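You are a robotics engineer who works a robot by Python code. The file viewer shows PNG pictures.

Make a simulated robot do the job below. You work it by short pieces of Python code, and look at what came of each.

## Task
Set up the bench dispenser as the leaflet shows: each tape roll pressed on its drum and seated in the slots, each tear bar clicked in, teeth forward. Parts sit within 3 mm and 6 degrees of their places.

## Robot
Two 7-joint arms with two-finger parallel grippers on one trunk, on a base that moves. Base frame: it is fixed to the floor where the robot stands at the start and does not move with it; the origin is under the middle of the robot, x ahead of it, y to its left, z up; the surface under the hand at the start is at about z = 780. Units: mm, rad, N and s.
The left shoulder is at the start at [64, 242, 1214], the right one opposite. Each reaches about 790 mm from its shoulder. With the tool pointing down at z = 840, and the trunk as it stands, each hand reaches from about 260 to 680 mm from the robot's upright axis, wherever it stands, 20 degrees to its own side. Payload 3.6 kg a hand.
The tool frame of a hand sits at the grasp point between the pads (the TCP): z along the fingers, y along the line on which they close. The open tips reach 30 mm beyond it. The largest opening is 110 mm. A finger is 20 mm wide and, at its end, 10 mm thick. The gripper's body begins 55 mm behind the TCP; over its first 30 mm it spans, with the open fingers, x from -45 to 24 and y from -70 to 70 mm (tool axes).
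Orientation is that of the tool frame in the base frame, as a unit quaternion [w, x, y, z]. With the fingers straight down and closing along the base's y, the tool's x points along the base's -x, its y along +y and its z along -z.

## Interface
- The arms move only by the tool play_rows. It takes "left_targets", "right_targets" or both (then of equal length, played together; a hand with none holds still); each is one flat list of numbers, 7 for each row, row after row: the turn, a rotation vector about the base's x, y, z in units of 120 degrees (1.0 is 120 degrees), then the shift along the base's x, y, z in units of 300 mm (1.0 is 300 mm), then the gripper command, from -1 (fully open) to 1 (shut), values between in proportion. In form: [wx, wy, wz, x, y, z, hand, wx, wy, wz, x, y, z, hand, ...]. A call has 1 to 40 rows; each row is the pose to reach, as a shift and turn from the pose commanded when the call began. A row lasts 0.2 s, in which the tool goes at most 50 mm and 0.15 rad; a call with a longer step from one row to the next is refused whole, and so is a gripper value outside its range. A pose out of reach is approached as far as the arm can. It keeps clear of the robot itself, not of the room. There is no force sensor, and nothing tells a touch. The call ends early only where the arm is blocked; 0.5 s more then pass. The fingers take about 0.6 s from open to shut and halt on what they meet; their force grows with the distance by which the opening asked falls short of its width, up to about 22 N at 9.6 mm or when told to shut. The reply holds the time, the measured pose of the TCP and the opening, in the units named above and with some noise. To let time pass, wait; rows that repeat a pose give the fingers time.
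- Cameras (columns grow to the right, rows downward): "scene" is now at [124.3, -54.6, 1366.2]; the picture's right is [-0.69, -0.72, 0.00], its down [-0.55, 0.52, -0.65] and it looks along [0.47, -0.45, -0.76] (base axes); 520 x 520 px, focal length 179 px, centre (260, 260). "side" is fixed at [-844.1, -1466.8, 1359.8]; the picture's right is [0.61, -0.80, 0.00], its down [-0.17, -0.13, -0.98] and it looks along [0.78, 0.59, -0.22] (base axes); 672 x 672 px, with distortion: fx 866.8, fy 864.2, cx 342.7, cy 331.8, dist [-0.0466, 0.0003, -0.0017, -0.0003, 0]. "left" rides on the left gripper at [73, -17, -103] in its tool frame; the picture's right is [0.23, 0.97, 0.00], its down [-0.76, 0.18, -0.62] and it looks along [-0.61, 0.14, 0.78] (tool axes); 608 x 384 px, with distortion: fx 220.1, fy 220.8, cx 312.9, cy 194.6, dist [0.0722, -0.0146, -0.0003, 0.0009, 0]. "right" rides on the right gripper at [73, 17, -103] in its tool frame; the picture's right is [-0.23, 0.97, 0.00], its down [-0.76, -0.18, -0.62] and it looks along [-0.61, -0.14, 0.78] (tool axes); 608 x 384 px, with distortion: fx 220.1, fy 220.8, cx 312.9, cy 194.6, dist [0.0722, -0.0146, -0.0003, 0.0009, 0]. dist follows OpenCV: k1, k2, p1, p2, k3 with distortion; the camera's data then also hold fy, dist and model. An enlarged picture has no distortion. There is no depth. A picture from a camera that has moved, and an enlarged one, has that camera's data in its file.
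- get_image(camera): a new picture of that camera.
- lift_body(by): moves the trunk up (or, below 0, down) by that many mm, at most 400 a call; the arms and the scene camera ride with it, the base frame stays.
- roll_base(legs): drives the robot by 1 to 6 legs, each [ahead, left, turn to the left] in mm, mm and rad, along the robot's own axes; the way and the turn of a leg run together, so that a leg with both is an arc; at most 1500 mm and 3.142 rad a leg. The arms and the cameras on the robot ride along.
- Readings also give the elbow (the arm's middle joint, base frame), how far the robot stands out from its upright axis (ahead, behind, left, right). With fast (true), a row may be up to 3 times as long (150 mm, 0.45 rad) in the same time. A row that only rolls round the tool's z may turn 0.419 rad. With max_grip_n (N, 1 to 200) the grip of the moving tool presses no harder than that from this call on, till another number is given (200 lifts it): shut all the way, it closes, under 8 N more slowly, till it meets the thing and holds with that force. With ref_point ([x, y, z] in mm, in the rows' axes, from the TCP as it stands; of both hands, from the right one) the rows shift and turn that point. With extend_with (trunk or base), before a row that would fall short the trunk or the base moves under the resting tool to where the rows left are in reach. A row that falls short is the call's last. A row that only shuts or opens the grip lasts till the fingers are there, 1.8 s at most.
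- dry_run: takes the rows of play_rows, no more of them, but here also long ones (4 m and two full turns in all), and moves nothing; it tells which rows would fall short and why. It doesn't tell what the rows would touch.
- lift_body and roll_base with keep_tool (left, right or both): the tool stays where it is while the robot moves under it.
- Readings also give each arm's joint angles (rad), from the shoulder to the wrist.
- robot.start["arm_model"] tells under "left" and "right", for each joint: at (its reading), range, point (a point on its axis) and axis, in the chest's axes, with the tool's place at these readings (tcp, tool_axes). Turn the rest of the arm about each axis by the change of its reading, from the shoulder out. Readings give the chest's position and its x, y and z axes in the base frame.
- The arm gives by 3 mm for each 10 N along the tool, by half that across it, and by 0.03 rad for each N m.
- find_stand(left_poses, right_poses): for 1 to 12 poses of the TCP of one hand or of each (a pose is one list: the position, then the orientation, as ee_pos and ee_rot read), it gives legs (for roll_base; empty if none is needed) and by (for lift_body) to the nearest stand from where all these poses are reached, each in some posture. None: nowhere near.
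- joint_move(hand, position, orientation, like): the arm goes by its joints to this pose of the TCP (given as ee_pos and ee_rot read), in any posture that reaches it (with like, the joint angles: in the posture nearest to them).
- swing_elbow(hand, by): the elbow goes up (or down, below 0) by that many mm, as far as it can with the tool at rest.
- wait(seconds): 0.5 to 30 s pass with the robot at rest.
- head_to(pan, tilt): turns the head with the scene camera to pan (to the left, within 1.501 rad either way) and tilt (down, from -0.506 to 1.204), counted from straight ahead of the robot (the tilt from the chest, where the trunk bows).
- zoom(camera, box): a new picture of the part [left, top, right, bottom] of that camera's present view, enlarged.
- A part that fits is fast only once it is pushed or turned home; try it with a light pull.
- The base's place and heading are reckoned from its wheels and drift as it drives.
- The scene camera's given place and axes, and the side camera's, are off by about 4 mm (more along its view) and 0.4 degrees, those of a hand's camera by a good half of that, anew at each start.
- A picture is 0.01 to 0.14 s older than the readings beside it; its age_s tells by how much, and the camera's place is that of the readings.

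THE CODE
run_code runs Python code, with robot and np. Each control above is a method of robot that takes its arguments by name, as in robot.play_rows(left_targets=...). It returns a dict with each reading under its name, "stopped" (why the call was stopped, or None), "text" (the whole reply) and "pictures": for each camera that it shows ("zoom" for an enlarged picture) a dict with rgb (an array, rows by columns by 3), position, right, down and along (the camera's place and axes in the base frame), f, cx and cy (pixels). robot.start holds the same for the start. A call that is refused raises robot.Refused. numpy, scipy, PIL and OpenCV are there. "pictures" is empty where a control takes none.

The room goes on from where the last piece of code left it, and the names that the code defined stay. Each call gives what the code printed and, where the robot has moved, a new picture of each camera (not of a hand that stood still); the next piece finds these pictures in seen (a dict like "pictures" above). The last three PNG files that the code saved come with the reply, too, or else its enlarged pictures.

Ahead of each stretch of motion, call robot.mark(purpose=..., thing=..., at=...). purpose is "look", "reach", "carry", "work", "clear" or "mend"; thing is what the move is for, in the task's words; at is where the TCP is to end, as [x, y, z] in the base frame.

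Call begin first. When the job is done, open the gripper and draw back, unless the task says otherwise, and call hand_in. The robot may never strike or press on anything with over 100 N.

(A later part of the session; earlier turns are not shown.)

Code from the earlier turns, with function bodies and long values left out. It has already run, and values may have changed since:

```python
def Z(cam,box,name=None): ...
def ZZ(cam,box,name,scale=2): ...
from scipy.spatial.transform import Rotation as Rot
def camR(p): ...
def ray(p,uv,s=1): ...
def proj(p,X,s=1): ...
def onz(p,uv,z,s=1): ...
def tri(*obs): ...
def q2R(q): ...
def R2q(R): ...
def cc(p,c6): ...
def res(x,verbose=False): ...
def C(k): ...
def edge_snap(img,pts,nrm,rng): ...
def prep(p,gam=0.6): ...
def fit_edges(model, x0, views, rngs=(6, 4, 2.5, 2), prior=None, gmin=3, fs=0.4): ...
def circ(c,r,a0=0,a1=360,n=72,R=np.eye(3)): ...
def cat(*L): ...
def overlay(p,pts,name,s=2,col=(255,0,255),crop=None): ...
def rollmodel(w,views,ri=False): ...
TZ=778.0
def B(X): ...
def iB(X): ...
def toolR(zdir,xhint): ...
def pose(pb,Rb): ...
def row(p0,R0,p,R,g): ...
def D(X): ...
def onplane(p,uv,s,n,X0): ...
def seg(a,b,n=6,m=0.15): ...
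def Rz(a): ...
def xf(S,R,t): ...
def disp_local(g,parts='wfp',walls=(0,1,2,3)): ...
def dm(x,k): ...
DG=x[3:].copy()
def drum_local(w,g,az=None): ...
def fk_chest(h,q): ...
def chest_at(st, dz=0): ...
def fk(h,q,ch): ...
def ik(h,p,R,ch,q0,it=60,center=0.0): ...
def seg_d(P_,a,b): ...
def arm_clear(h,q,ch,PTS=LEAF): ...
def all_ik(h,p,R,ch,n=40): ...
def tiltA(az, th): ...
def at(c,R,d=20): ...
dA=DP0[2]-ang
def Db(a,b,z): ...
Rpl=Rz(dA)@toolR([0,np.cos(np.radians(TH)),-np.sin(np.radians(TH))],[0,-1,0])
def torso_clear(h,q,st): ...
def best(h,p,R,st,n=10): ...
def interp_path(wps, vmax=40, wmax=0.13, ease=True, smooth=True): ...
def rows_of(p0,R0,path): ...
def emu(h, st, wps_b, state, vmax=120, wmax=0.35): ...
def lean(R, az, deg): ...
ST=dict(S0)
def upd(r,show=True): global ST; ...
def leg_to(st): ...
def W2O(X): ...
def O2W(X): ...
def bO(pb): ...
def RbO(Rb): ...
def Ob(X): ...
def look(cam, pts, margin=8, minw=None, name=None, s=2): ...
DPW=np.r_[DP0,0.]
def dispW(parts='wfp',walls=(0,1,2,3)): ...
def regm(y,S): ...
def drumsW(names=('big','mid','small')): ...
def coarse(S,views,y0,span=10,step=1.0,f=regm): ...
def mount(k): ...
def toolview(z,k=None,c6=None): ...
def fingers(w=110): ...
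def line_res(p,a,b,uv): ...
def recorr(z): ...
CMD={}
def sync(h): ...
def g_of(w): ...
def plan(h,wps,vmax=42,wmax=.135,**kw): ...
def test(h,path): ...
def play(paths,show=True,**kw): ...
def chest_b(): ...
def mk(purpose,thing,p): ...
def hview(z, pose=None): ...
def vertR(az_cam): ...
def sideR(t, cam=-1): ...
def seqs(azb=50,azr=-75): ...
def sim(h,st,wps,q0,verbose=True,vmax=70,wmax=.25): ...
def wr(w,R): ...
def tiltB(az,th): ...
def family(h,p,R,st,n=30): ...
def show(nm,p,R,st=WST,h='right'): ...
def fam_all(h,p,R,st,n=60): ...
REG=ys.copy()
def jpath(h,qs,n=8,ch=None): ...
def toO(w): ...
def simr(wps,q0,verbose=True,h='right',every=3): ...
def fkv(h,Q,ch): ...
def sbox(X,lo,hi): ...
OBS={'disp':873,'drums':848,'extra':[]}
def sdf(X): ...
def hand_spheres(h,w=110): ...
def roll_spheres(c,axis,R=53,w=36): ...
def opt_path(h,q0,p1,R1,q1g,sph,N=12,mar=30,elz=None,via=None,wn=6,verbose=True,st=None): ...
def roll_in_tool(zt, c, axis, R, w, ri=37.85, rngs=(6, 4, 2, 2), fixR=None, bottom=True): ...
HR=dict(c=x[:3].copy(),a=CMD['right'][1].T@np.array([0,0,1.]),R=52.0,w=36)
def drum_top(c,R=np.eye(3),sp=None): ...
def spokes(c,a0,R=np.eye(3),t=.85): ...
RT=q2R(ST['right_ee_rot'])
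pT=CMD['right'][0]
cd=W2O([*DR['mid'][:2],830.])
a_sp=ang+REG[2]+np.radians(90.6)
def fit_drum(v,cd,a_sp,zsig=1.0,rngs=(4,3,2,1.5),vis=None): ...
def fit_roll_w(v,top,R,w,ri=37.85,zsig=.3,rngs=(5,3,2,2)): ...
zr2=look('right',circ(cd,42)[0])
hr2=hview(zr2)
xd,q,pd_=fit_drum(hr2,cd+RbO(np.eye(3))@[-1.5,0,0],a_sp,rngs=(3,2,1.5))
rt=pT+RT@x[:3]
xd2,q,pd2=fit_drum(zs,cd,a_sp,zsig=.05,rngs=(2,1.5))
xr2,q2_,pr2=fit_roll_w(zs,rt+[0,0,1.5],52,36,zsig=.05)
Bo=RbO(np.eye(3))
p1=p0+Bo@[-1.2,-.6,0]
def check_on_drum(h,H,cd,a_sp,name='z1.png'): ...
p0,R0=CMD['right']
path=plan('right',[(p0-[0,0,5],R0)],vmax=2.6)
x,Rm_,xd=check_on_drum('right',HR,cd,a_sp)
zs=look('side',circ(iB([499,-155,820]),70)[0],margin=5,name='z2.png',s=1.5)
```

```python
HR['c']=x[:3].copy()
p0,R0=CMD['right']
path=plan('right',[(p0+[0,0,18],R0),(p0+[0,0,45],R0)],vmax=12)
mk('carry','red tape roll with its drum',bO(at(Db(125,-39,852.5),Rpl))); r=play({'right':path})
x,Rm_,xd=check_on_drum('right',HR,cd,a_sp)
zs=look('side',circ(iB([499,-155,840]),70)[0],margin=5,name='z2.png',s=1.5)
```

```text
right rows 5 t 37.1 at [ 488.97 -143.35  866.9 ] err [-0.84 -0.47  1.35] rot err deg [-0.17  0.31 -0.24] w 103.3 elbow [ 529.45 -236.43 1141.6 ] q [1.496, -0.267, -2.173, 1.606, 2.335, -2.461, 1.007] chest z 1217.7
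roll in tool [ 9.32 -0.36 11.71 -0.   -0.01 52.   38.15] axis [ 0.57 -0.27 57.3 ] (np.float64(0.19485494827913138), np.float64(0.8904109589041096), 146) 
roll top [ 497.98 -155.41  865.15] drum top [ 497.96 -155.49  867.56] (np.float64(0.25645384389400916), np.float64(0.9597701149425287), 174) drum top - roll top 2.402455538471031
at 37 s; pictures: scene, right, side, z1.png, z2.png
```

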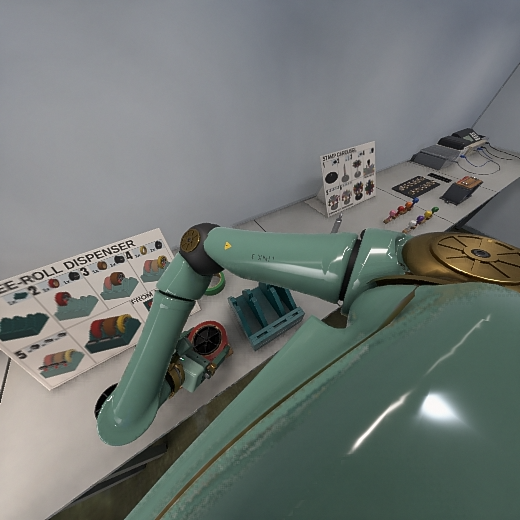

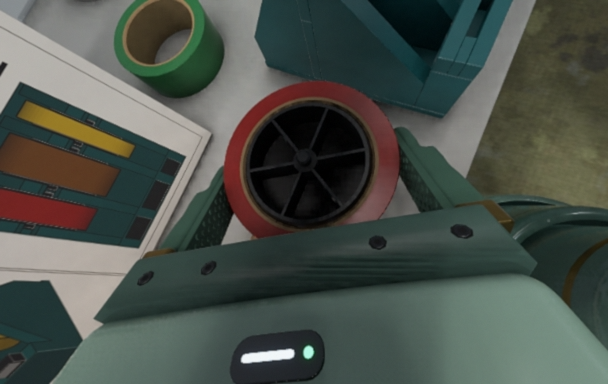

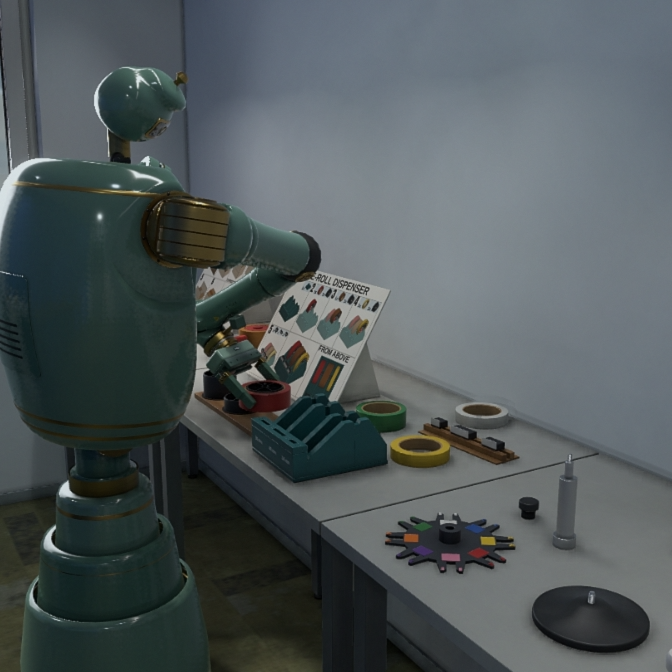

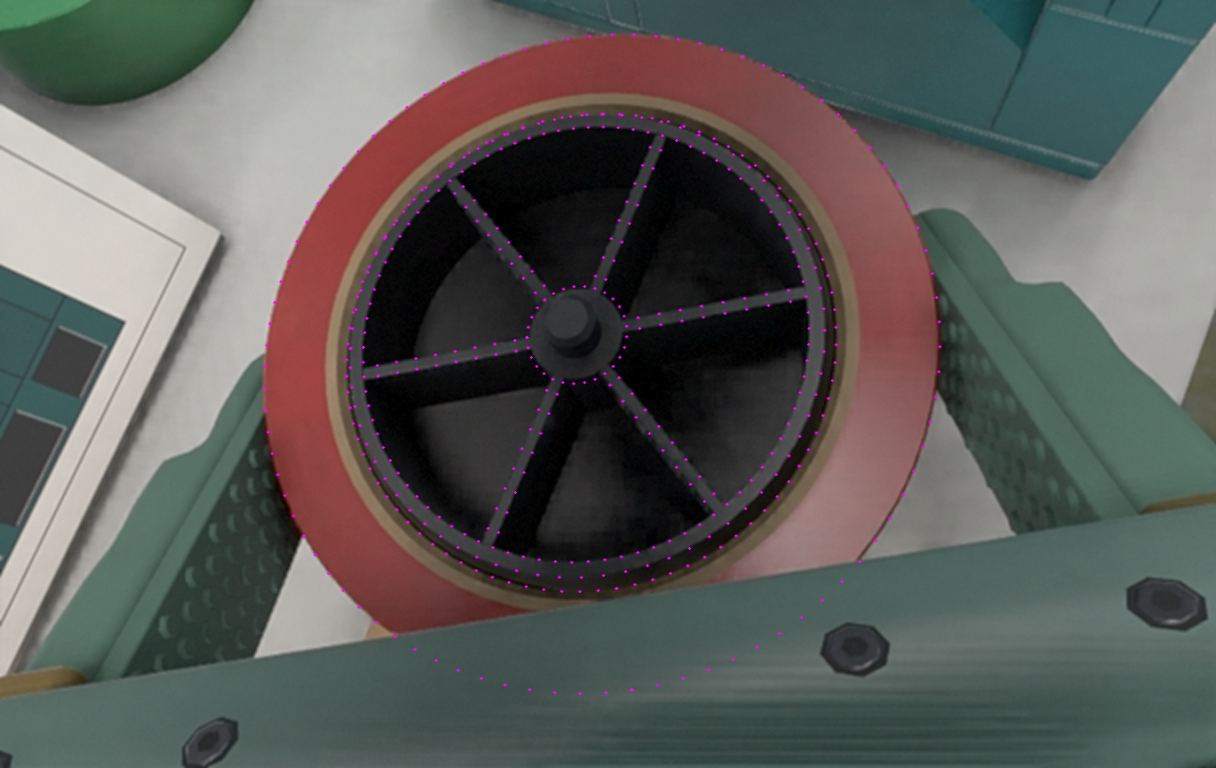

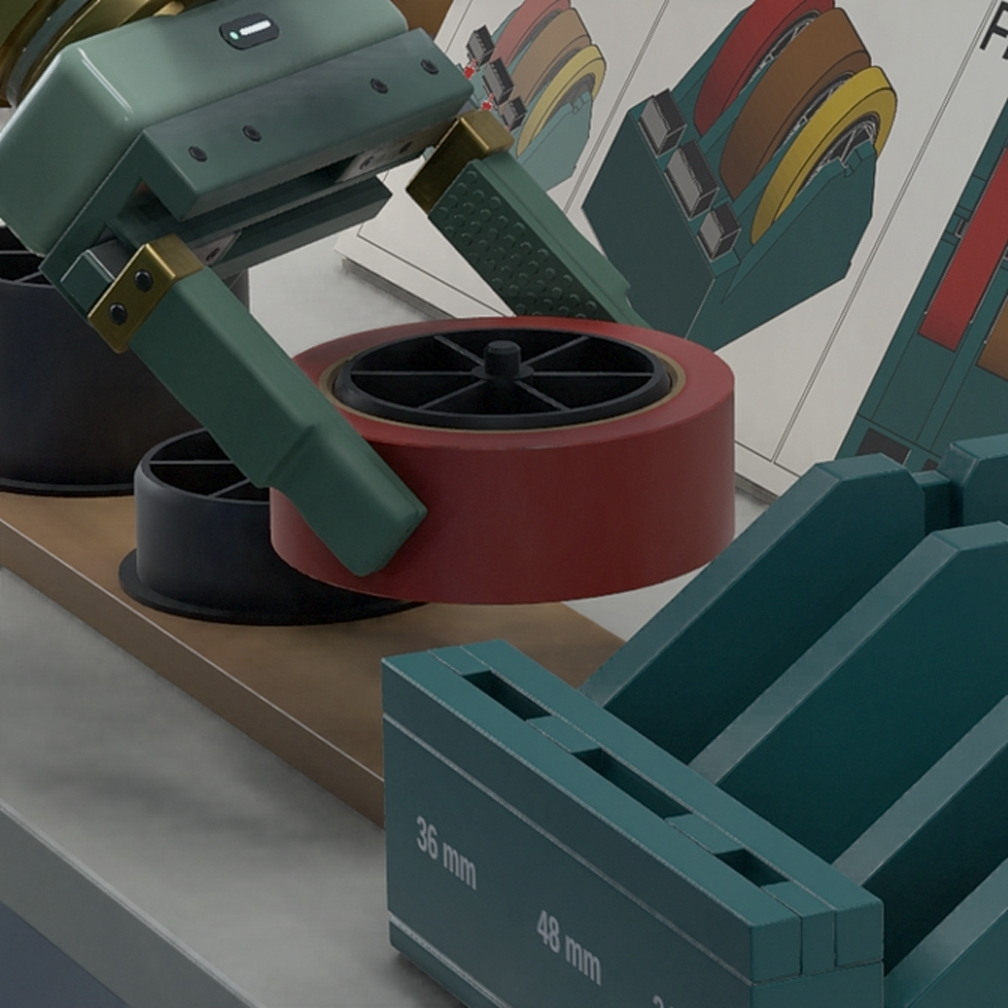

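```python
HR['c']=x[:3].copy();HR['a']=Rm_[:,2].copy();print(HR)
def align(a,b):
    v=np.cross(a,b);return Rot.from_rotvec(v/np.linalg.norm(v)*np.arctan2(np.linalg.norm(v),a@b)).as_matrix() if np.linalg.norm(v)>1e-9 else np.eye(3)
tW,eW=DG[0],DG[1]; BAY={36:-(tW+(36+eW)/2),48:-(2*tW+36+eW+(48+eW)/2),24:-(3*tW+84+2*eW+(24+eW)/2)};print(BAY)
def place_pose(H,z,R0):
    axb=Rz(dA)@np.array([0,-1.,0]);R=align(R0@H['a'],axb)@R0
    return Db(DG[2],BAY[H['w']]-H['w']/2,z)-R@H['c'],R
pp,Rpp=place_pose(HR,933,Rpl)
red_s=hand_spheres('right',103)+roll_spheres(HR['c']-HR['a']*20,HR['a'],w=48)
OBS['drums']=800;OBS['extra']=[([455,-78,700],[540,4,824]),([455,40,700],[540,122,848])]
w3,q4=opt_path('right',ST['right_joint angles'],pp,Rpp,[1.05,1.38,-1.24,2.3,1.9,-.95,-.33],red_s,N=12,via=[.2,0,0,.3,0,0,0],mar=28)
path=plan('right',toO(w3),vmax=38,wmax=.12);t=test('right',path);print(t)
print(robot.dry_run(right_targets=rows_of(*CMD['right'],plan('right',toO(w3+[(pp-[0,0,82],Rpp)]),vmax=60,wmax=.2)))['text'])
```

```text
{'c': array([ 9.32, -0.36, 11.71]), 'a': array([ 0.77,  0.  , -0.64]), 'R': 52.0, 'w': 36}
{36: np.float64(-34.8250789387212), 48: np.float64(-96.64290268042751), 24: np.float64(-152.46072642213383)}
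[ 495. -151.  881.] [ 0.2 -0.6 -0.8] [ 1.48 -0.07 -1.99  1.68  2.32 -2.37  0.94] el [ 557. -288. 1140.] d 22 to 87
[ 500. -159.  896.] [-0.1 -0.5 -0.9] [ 1.45  0.12 -1.81  1.74  2.31 -2.28  0.87] el [ 570. -344. 1132.] d 28 to 97
[ 506. -168.  910.] [-0.2 -0.3 -0.9] [ 1.38  0.29 -1.65  1.81  2.29 -2.17  0.79] el [ 570. -398. 1120.] d 29 to 99
[ 511. -179.  924.] [-0.3 -0.1 -0.9] [ 1.31  0.45 -1.5   1.88  2.26 -2.06  0.7 ] el [ 561. -448. 1107.] d 28 to 103
[ 516. -191.  937.] [-0.4  0.1 -0.9] [ 1.22  0.59 -1.35  1.95  2.24 -1.94  0.6 ] el [ 544. -493. 1096.] d 28 to 109
[ 521. -205.  949.] [-0.4  0.3 -0.9] [ 1.12  0.72 -1.22  2.02  2.2  -1.82  0.49] el [ 522. -533. 1088.] d 28 to 115
[ 526. -221.  959.] [-0.4  0.4 -0.8] [ 1.03  0.83 -1.11  2.09  2.16 -1.69  0.37] el [ 497. -567. 1084.] d 29 to 121
[ 531. -238.  966.] [-0.3  0.5 -0.8] [ 0.93  0.94 -1.    2.15  2.12 -1.56  0.24] el [ 472. -597. 1086.] d 30 to 127
[ 535. -255.  970.] [-0.2  0.6 -0.8] [ 0.82  1.04 -0.91  2.21  2.06 -1.43  0.11] el [ 447. -623. 1093.] d 30 to 134
[ 540. -273.  970.] [-0.1  0.6 -0.8] [ 0.72  1.14 -0.84  2.25  1.99 -1.3  -0.03] el [ 423. -644. 1103.] d 28 to 142
[ 543. -293.  962.] [-0.1  0.6 -0.8] [ 0.62  1.23 -0.79  2.28  1.91 -1.16 -0.18] el [ 403. -661. 1117.] d 19 to 150
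[ 546. -313.  948.] [ 0.   0.6 -0.8] [ 0.52  1.31 -0.76  2.3   1.81 -1.03 -0.34] el [ 386. -673. 1132.] d 5 to 160
(20, 'every row is in reach')
every row is in reach
at 37 s; pictures: scene, side
```

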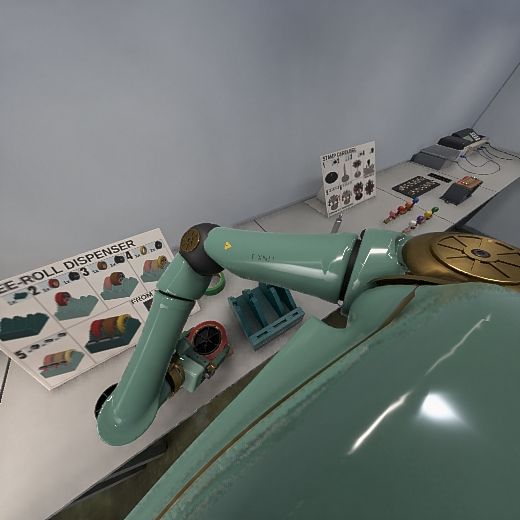

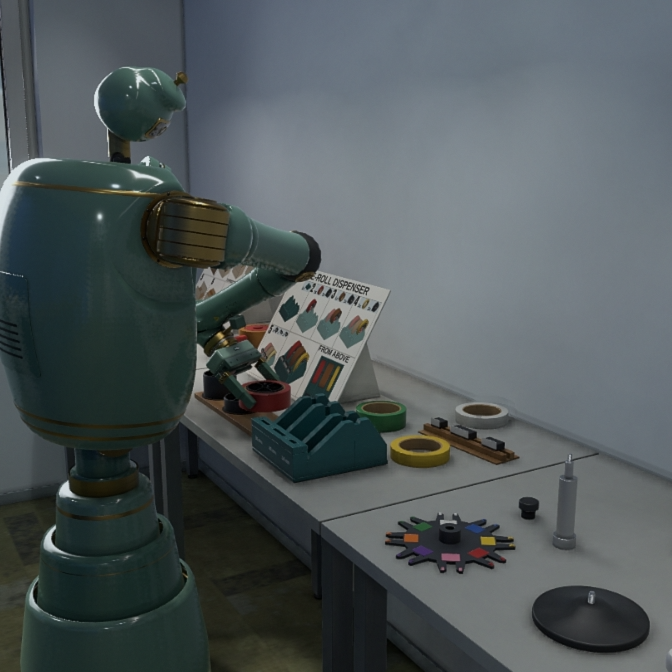

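```python
r=play({'right':path})
def roll_full(H,x=None):
    # edges of roll and drum in the roll's own frame (z along the axis, 0 at the open face of the roll)
    return None
def rollframe(a):
    a=np.array(a,float);a/=np.linalg.norm(a);e1=np.cross([0,1,0],a);e1/=np.linalg.norm(e1);return np.array([e1,np.cross(a,e1),a]).T
RT=q2R(ST['right_ee_rot']);pT=CMD['right'][0];cw=pT+RT@HR['c'];Rw=RT@rollframe(HR['a'])
allp=np.r_[circ(cw,52,R=Rw)[0],circ(cw-36*Rw[:,2],52,R=Rw)[0],circ(cw-38*Rw[:,2],41.7,R=Rw)[0],circ(cw+2*Rw[:,2],36,R=Rw)[0]]
Sw=W2O(dispW('w',(0,1))[0])
zr=look('right',np.r_[allp,Sw]);hr=hview(zr);zs=look('scene',np.r_[allp,Sw]);zd=look('side',np.r_[allp,Sw])
overlay(hr,np.r_[allp,W2O(dispW()[0])],'z1.png');overlay(zs,np.r_[allp,W2O(dispW()[0])],'z2.png');overlay(zd,np.r_[O2W(allp),dispW()[0]],'z3.png',1.5);
```

```text
right rows 20 t 41.6 at [ 547.32 -311.7   949.4 ] err [0.84 1.13 1.44] rot err deg [-0.11 -0.37  0.42] w 103.2 elbow [ 383.59 -674.64 1124.7 ] q [0.475, 1.292, -0.688, 2.297, 1.82, -1.072, -0.332] chest z 1216.9
at 42 s; pictures: scene, right, side, z1.png, z2.png, z3.png
```

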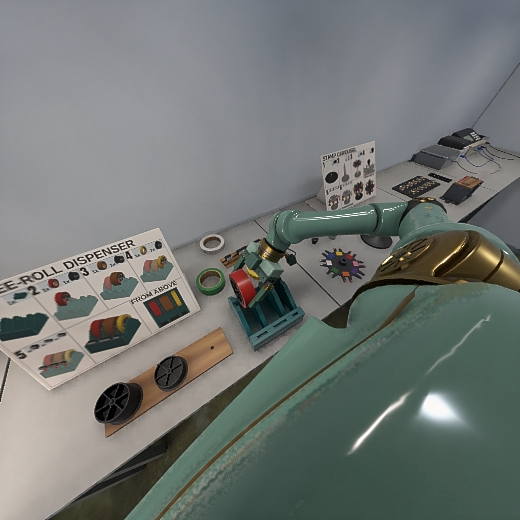

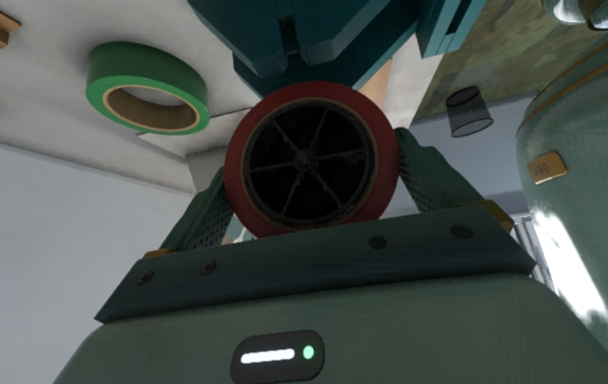

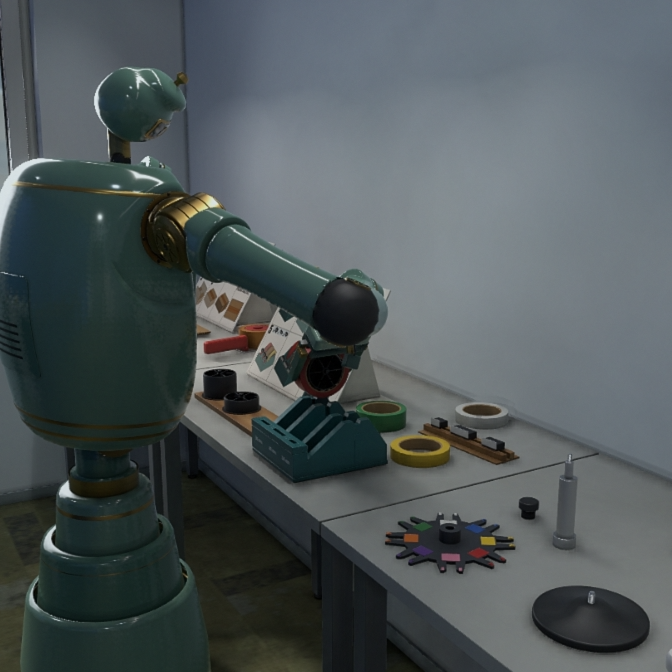

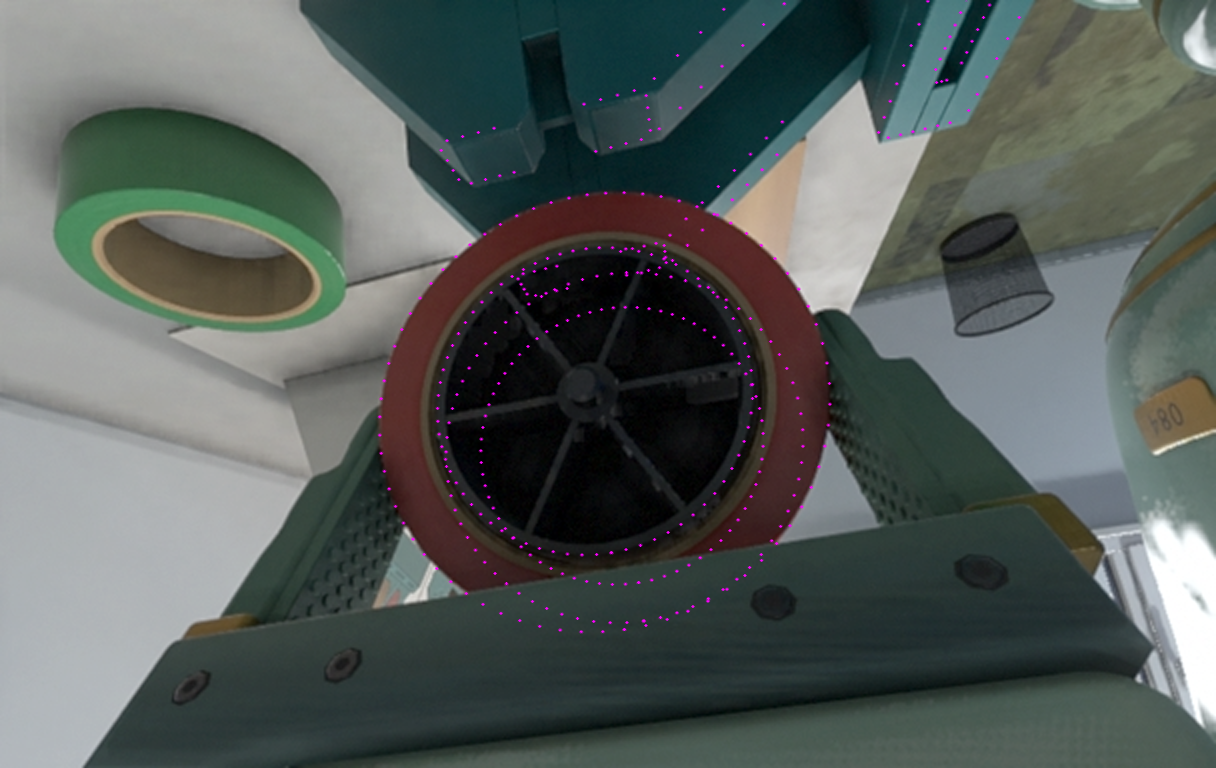

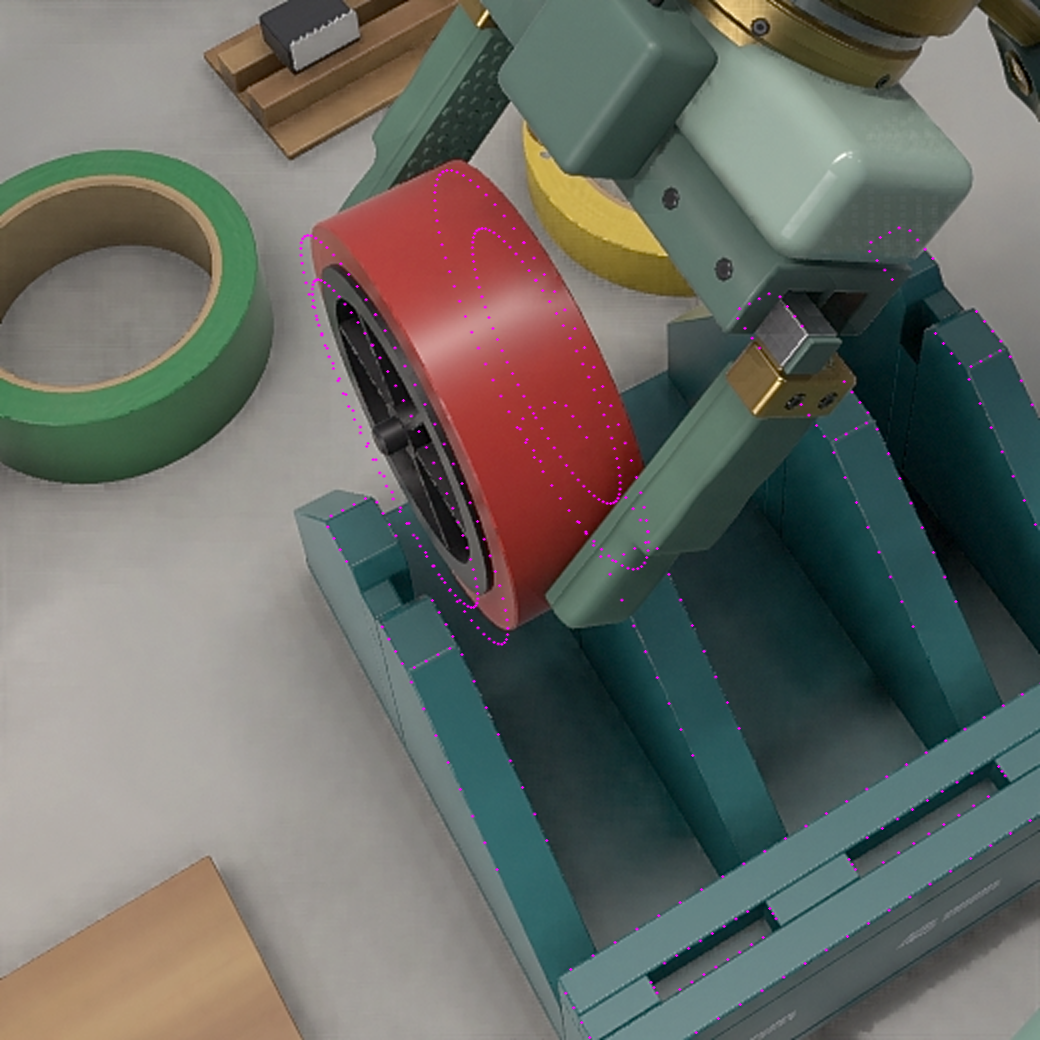

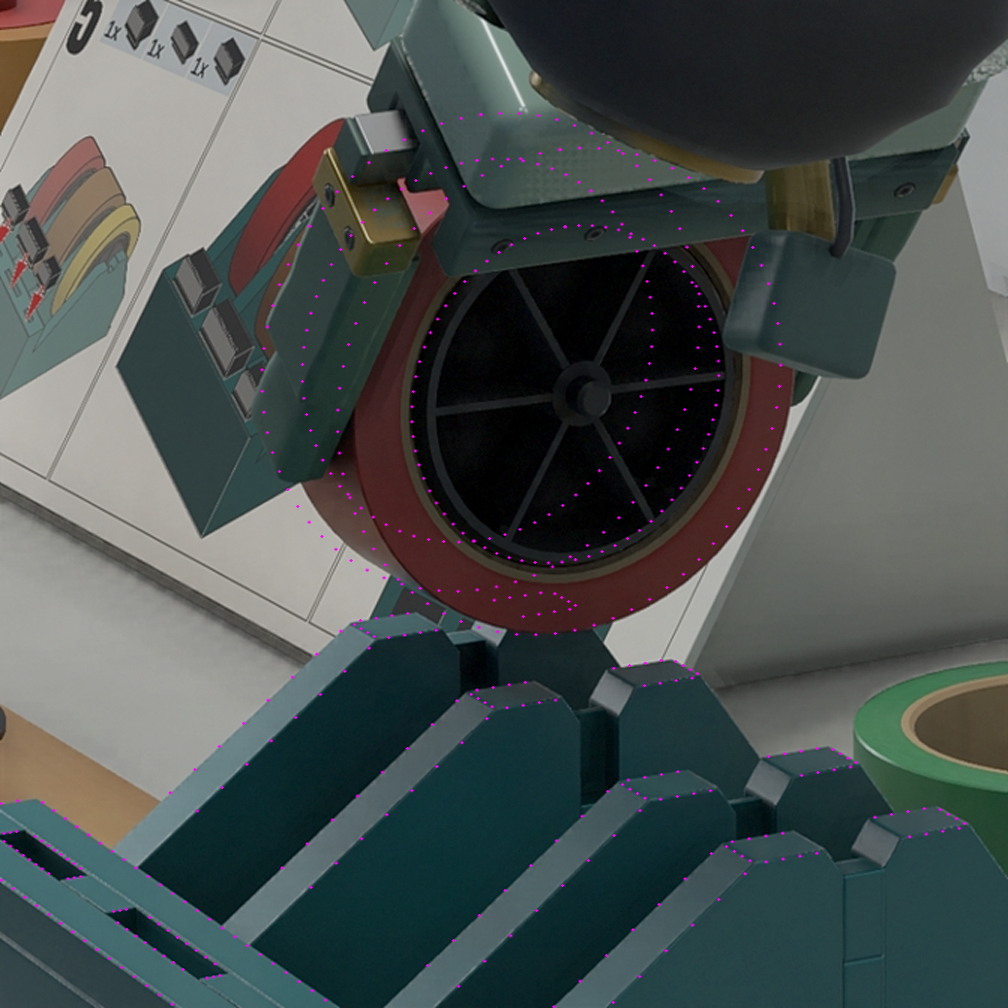

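```python
def Dframe(room=False):
    R=Rz(DPW[2]);t=np.array([DPW[0],DPW[1],0.])
    return (R,t) if room else (Rz(REG[2])@R,W2O(t))
def toD(v):
    # the picture with its camera given in the dispenser's frame (z as in the room)
    R,t=Dframe(v['cam']=='d');q=dict(v);q['position']=R.T@(v['position']-t);q['right'],q['down'],q['along']=(R.T@camR(v)).T;return q
def dispD(parts='wfp',walls=(0,1,2,3)): return xf(disp_local(DG,parts,walls),np.eye(3),[0,0,TZ])
def anchor(v,Sx=None,sig=1.5,rs=.0015,span=3,rngs=(3,2,1.5),verbose=True):
    Sx=Sx or dispD();v=toD(v) if 'D' not in v else v
    f=lambda y,S_:xf(S_,np.eye(3),[y[0],y[1],y[3]]);y0=coarse(Sx,{'v':v},[0,0,0,0],span,.5,f);c=v['position']
    def m(y,k): return xf((Sx[0]-c,Sx[1]-c),Rot.from_rotvec(y[3:]).as_matrix(),c+y[:3])
    y,q=fit_edges(m,[y0[0],y0[1],0,0,0,0],{'v':v},rngs=rngs,prior=lambda y:np.r_[y[:3]/sig,y[3:]/rs]*.6,gmin=2)
    Q=Rot.from_rotvec(y[3:]).as_matrix();o=dict(v);o['position']=c-Q.T@y[:3];o['right'],o['down'],o['along']=(Q.T@camR(v)).T;o['D']=1
    if verbose: print('anchor',v['cam'],y[:3],np.degrees(y[3:]),q)
    return o
def rollR(x): return Rot.from_rotvec([x[3],0,x[4]]).as_matrix()@np.array([[1,0,0],[0,0,-1],[0,1,0.]])  # roll z -> -b
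def roll_model(H,views,x0):
    w,R=H['w'],H['R'];sel={}
    for k,v in views.items():
        cam=rollR(x0).T@(v['position']-x0[:3]);az=np.degrees(np.arctan2(cam[1],cam[0]));rho=np.hypot(*cam[:2]);ha=np.degrees(np.arccos(min(1,R/rho)))-4;L=[]
        if cam[2]>3: L+=[circ([0,0,-.2],R-.1,n=100),circ([0,0,2],33.85,n=70),circ([0,0,2],7.6,n=20)]+([circ([0,0,-w+.2],R-.1,az-ha,az+ha,40)] if ha>10 else [])
        elif cam[2]<-w-3: L+=[circ([0,0,-w+.2],R-.1,n=100),circ([0,0,-w-2],41.7,az+100,az+260,35),circ([0,0,-w],41.7,az-70,az+70,35),circ([0,0,-w-2],33.85,n=60),circ([0,0,-.2],R-.1,az-ha,az+ha,50)]
        else: L+=[circ([0,0,-.2],R-.1,az-ha,az+ha,50),circ([0,0,-w+.2],R-.1,az-ha,az+ha,50)]
        if ha>10:
            for s in(-1,1):
                a=np.radians(az+s*(ha+4));L.append(seg([R*np.cos(a),R*np.sin(a),0],[R*np.cos(a),R*np.sin(a),-w],14,.08))
        sel[k]=cat(*L)
    return lambda x,k:xf(sel[k],rollR(x),x[:3])
def roll_guess(H,h='right'):
    RT=q2R(ST[h+'_ee_rot']);R,t=Dframe();c=R.T@(CMD[h][0]+RT@H['c']-t);a=R.T@RT@H['a'];return np.r_[c,-a[2],a[0]]
def report(x,H):
    mid=x[:3]-rollR(x)[:,2]*H['w']/2;print('  mid: da %.2f db %.2f z %.2f   roll about a %.2f deg, yaw %.2f deg'%(mid[0]-DG[2],mid[1]-BAY[H['w']],mid[2],*np.degrees(x[3:5])));return mid
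Vh,Vs,Vd=anchor(hr,dispD('wfp',(0,1,2))),anchor(zs),anchor(zd)
x0=roll_guess(HR);report(x0,HR)
V={'h':Vh};xh,q=fit_edges(roll_model(HR,V,x0),x0,V,rngs=(6,4,2,2),gmin=2);print('hand',q);report(xh,HR)
x1=x0+[1,-3,0,0,0]
V={'s':Vs,'d':Vd};xs_,q=fit_edges(roll_model(HR,V,x1),x1,V,rngs=(5,4,3,2,2),gmin=2);print('scene+side',q);report(xs_,HR)
V={'s':Vs,'d':Vd,'h':Vh};mm=roll_model(HR,V,xs_);xa,q=fit_edges(mm,xs_,V,rngs=(3,2,2),gmin=2);print('all',q);report(xa,HR)
for k,nm,s in(('h','z1.png',2),('s','z2.png',2),('d','z3.png',1.5)): overlay(V[k],np.r_[mm(xs_,k)[0],dispD()[0]],nm,s)
```

```text
anchor r [-2.46  2.69 -0.88] [ 0.06 -0.   -0.04] (np.float64(0.20333755060393277), np.float64(0.9361702127659575), 94)
anchor s [ 0.53  5.81 -2.46] [-0.63 -0.01 -0.1 ] (np.float64(0.24510930823851954), np.float64(0.9217877094972067), 179)
anchor d [ 0.05  2.88 -1.08] [-0.   -0.02 -0.04] (np.float64(0.30053981689908127), np.float64(0.9050279329608939), 179)
  mid: da -0.03 db -0.02 z 932.97   roll about a -0.10 deg, yaw 0.42 deg
hand (np.float64(0.2333874004361705), np.float64(0.8159509202453987), 163)
  mid: da 2.29 db -3.05 z 933.50   roll about a -0.31 deg, yaw 0.74 deg
scene+side (np.float64(0.3135186588387502), np.float64(0.7995391705069125), 434)
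  mid: da 1.78 db -3.75 z 933.92   roll about a 0.66 deg, yaw 0.56 deg
all (np.float64(0.36898557867307924), np.float64(0.7823834196891192), 579)
  mid: da 1.89 db -3.74 z 933.89   roll about a 0.68 deg, yaw 0.63 deg
at 42 s; pictures: z1.png, z2.png, z3.png
```

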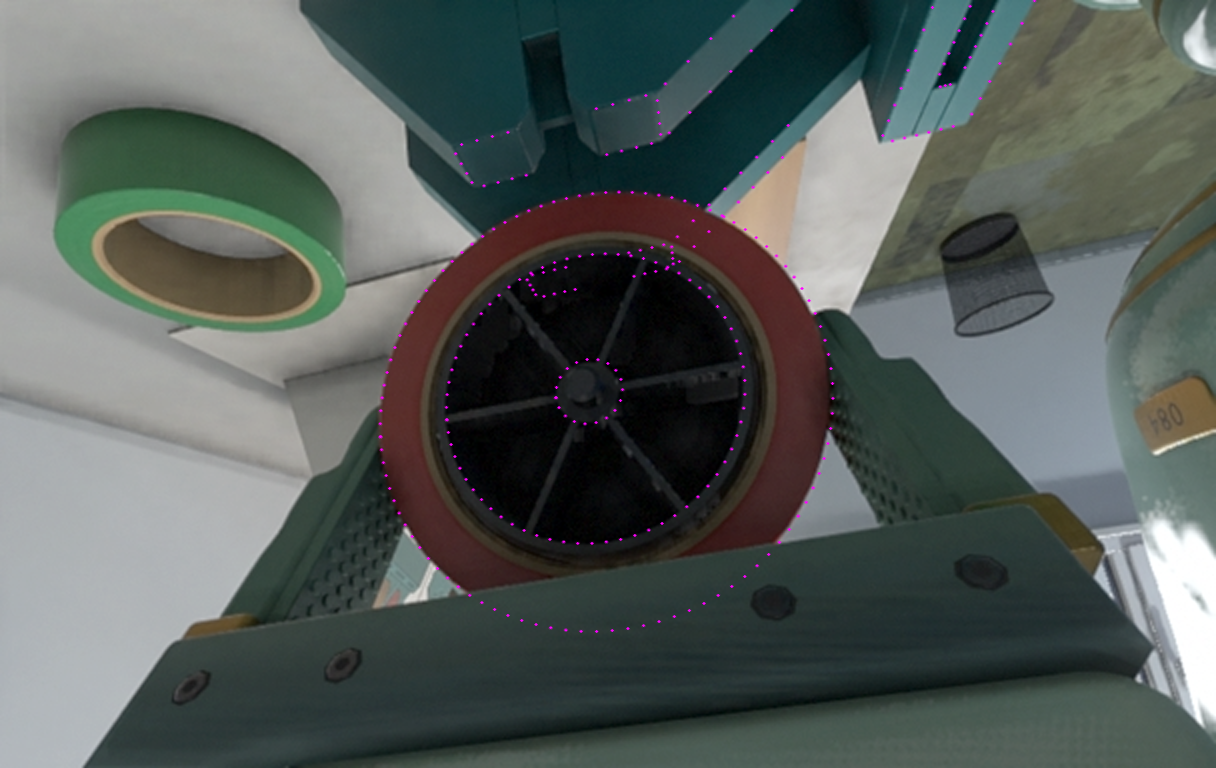

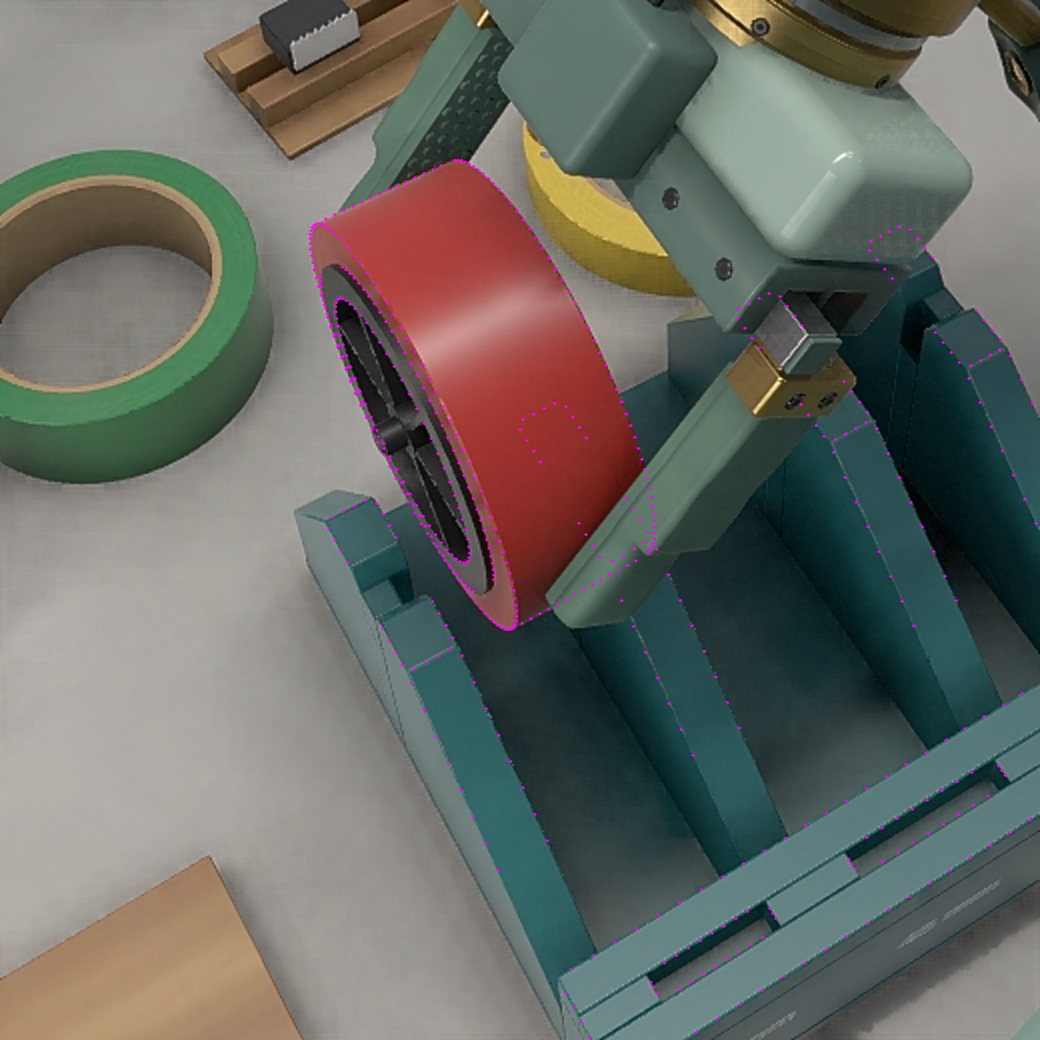

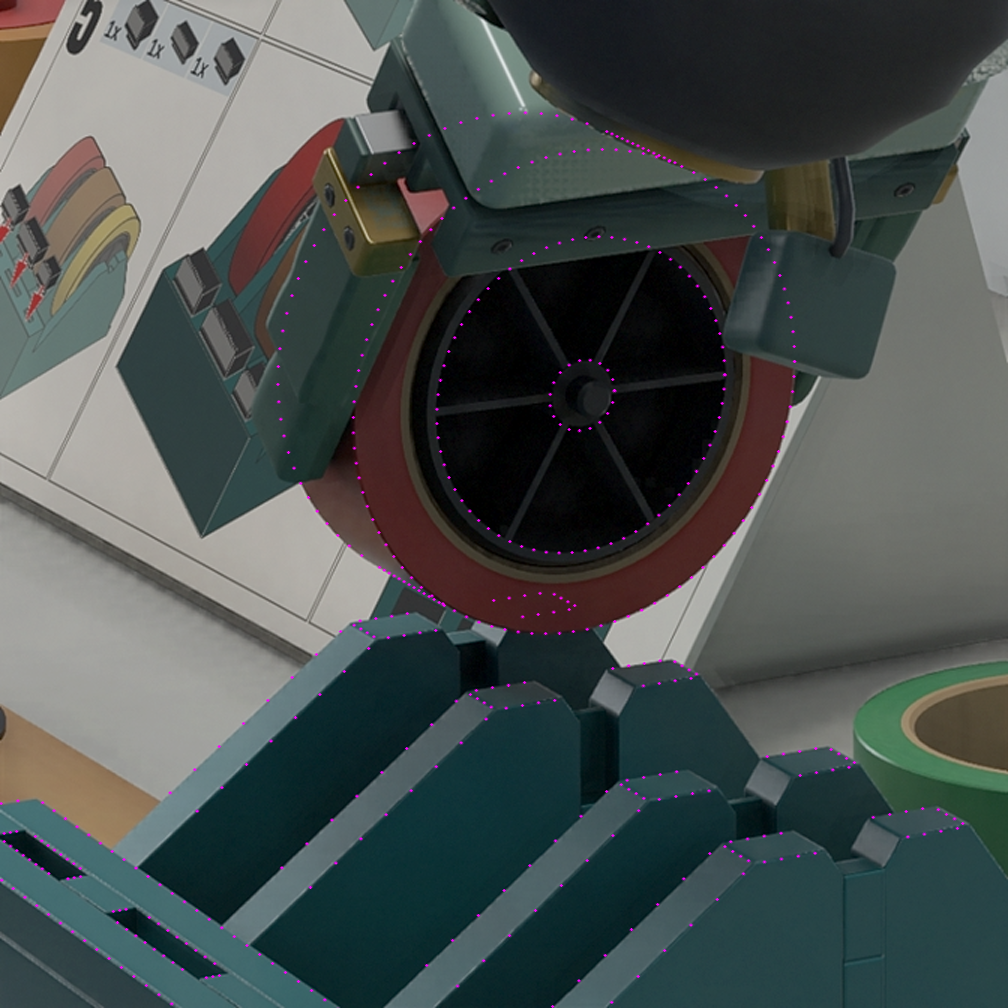

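```python
_fe=fit_edges
def fit_edges(model,x0,views,rngs=(6,4,2.5,2),prior=None,gmin=3,fs=0.4):
    pr=None if prior is None else (lambda x:np.tile(np.asarray(prior(x))/12,144))
    return _fe(model,x0,views,rngs,pr,gmin,fs)
def measure_place(H,walls=(0,1),save=True,x_init=None,use='hsd',h='right'):
    x0=roll_guess(H,h)+POFF if x_init is None else x_init;R,t=Dframe();Rw=rollR(x0);w=H['w']
    pts=np.r_[circ(x0[:3],H['R'],R=Rw)[0],circ(x0[:3]-w*Rw[:,2],H['R'],R=Rw)[0],dispD('w',walls)[0]];po=pts@R.T+t
    V={}
    if 'h' in use: V['h']=anchor(hview(look(h,po)),dispD('wfp'),sig=2,rs=.003)
    if 's' in use: V['s']=anchor(look('scene',po,margin=10),sig=1,rs=.001)
    if 'd' in use: V['d']=anchor(look('side',O2W(po)),sig=.7,rs=.0005)
    out={}
    for nm,ks in(('hand','h'),('scene+side','sd'),('all','hsd')):
        U={k:V[k] for k in ks if k in V}
        if not U: continue
        mm=roll_model(H,U,x0);x,q=fit_edges(mm,x0,U,rngs=(5,4,3,2,2),gmin=2,prior=lambda x:(x-x0)/np.array([3,3,3,.02,.02]));print(nm,q);report(x,H);out[nm]=x
    if save:
        for k,nm,s in(('h','z1.png',2),('s','z2.png',2),('d','z3.png',1.5)):
            if k in V: overlay(V[k],np.r_[mm(x,k)[0],dispD()[0]],nm,s)
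    return out,V
def shift_cmd(H,d,rot=(0,0),h='right'):
    # shift by d (dispenser axes) and turn about the roll's middle (deg about a, about z)
    R,t=Dframe();p,Rc=CMD[h];mid=p+Rc@(H['c']-H['a']*H['w']/2);Q=Rot.from_rotvec(R@np.radians([rot[0],0,rot[1]])).as_matrix()
    return mid+Q@(p-mid)+R@np.array(d,float),Q@Rc
Vs=anchor(zs,sig=1,rs=.001);Vd=anchor(zd,sig=.7,rs=.0005)
V={'s':Vs,'d':Vd};xs_,q=fit_edges(roll_model(HR,V,xs_),xs_,V,rngs=(5,4,3,2,2),gmin=2);print('scene+side',q);report(xs_,HR)
POFF=np.array([2.1,-3.1,.7,0,.003])
p1,R1=shift_cmd(HR,[-2.1,3.1,-5],(0.1,-.6));p2=p1-[0,0,11]
r=play({'right':plan('right',[(p1,R1),(p2,R1)],vmax=7)})
out,V=measure_place(HR)
```

```text
anchor s [-0.01  0.24  0.52] [-0.01  0.   -0.01] (np.float64(0.010617629206448972), np.float64(0.9864077669902913), 1030)
anchor d [-0.02  0.42 -0.02] [-0.  0. -0.] (np.float64(0.005217604674264454), np.float64(0.9789272030651341), 1044)
scene+side (np.float64(0.4253118420899753), np.float64(0.6953316953316954), 407)
  mid: da 1.92 db -3.08 z 933.63   roll about a -0.08 deg, yaw 0.47 deg
right rows 4 t 42.6 at [ 545.5  -310.75  930.7 ] err [ 1.22 -1.06 -1.23] rot err deg [-0.04  0.15  0.12] w 103.2 elbow [ 382.67 -668.72 1118.4 ] q [0.438, 1.269, -0.707, 2.279, 1.763, -1.035, -0.335] chest z 1216.9
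anchor r [-2.34  3.55 -0.28] [ 0.14 -0.05  0.05] (np.float64(0.04104094820355889), np.float64(0.9968944099378882), 966)
anchor s [-0.1   0.28  0.6 ] [-0.01 -0.    0.  ] (np.float64(0.012055733958250688), np.float64(0.9825072886297376), 1029)
anchor d [0.12 0.45 0.12] [-0.02 -0.01  0.  ] (np.float64(0.015699679049963302), np.float64(0.9783834586466166), 1064)
hand (np.float64(0.022367865737610123), np.float64(0.9648924122310306), 883)
  mid: da 0.20 db -1.08 z 916.94   roll about a 0.26 deg, yaw -0.36 deg
scene+side (np.float64(0.0217817261205142), np.float64(0.8958880139982502), 1143)
  mid: da -0.18 db -1.15 z 916.97   roll about a 0.18 deg, yaw -0.61 deg
all (np.float64(0.03160478906805666), np.float64(0.8835562549173879), 1271)
  mid: da 0.01 db -1.15 z 916.94   roll about a 0.24 deg, yaw -0.62 deg
at 43 s; pictures: scene, right, side, z1.png, z2.png, z3.png
```

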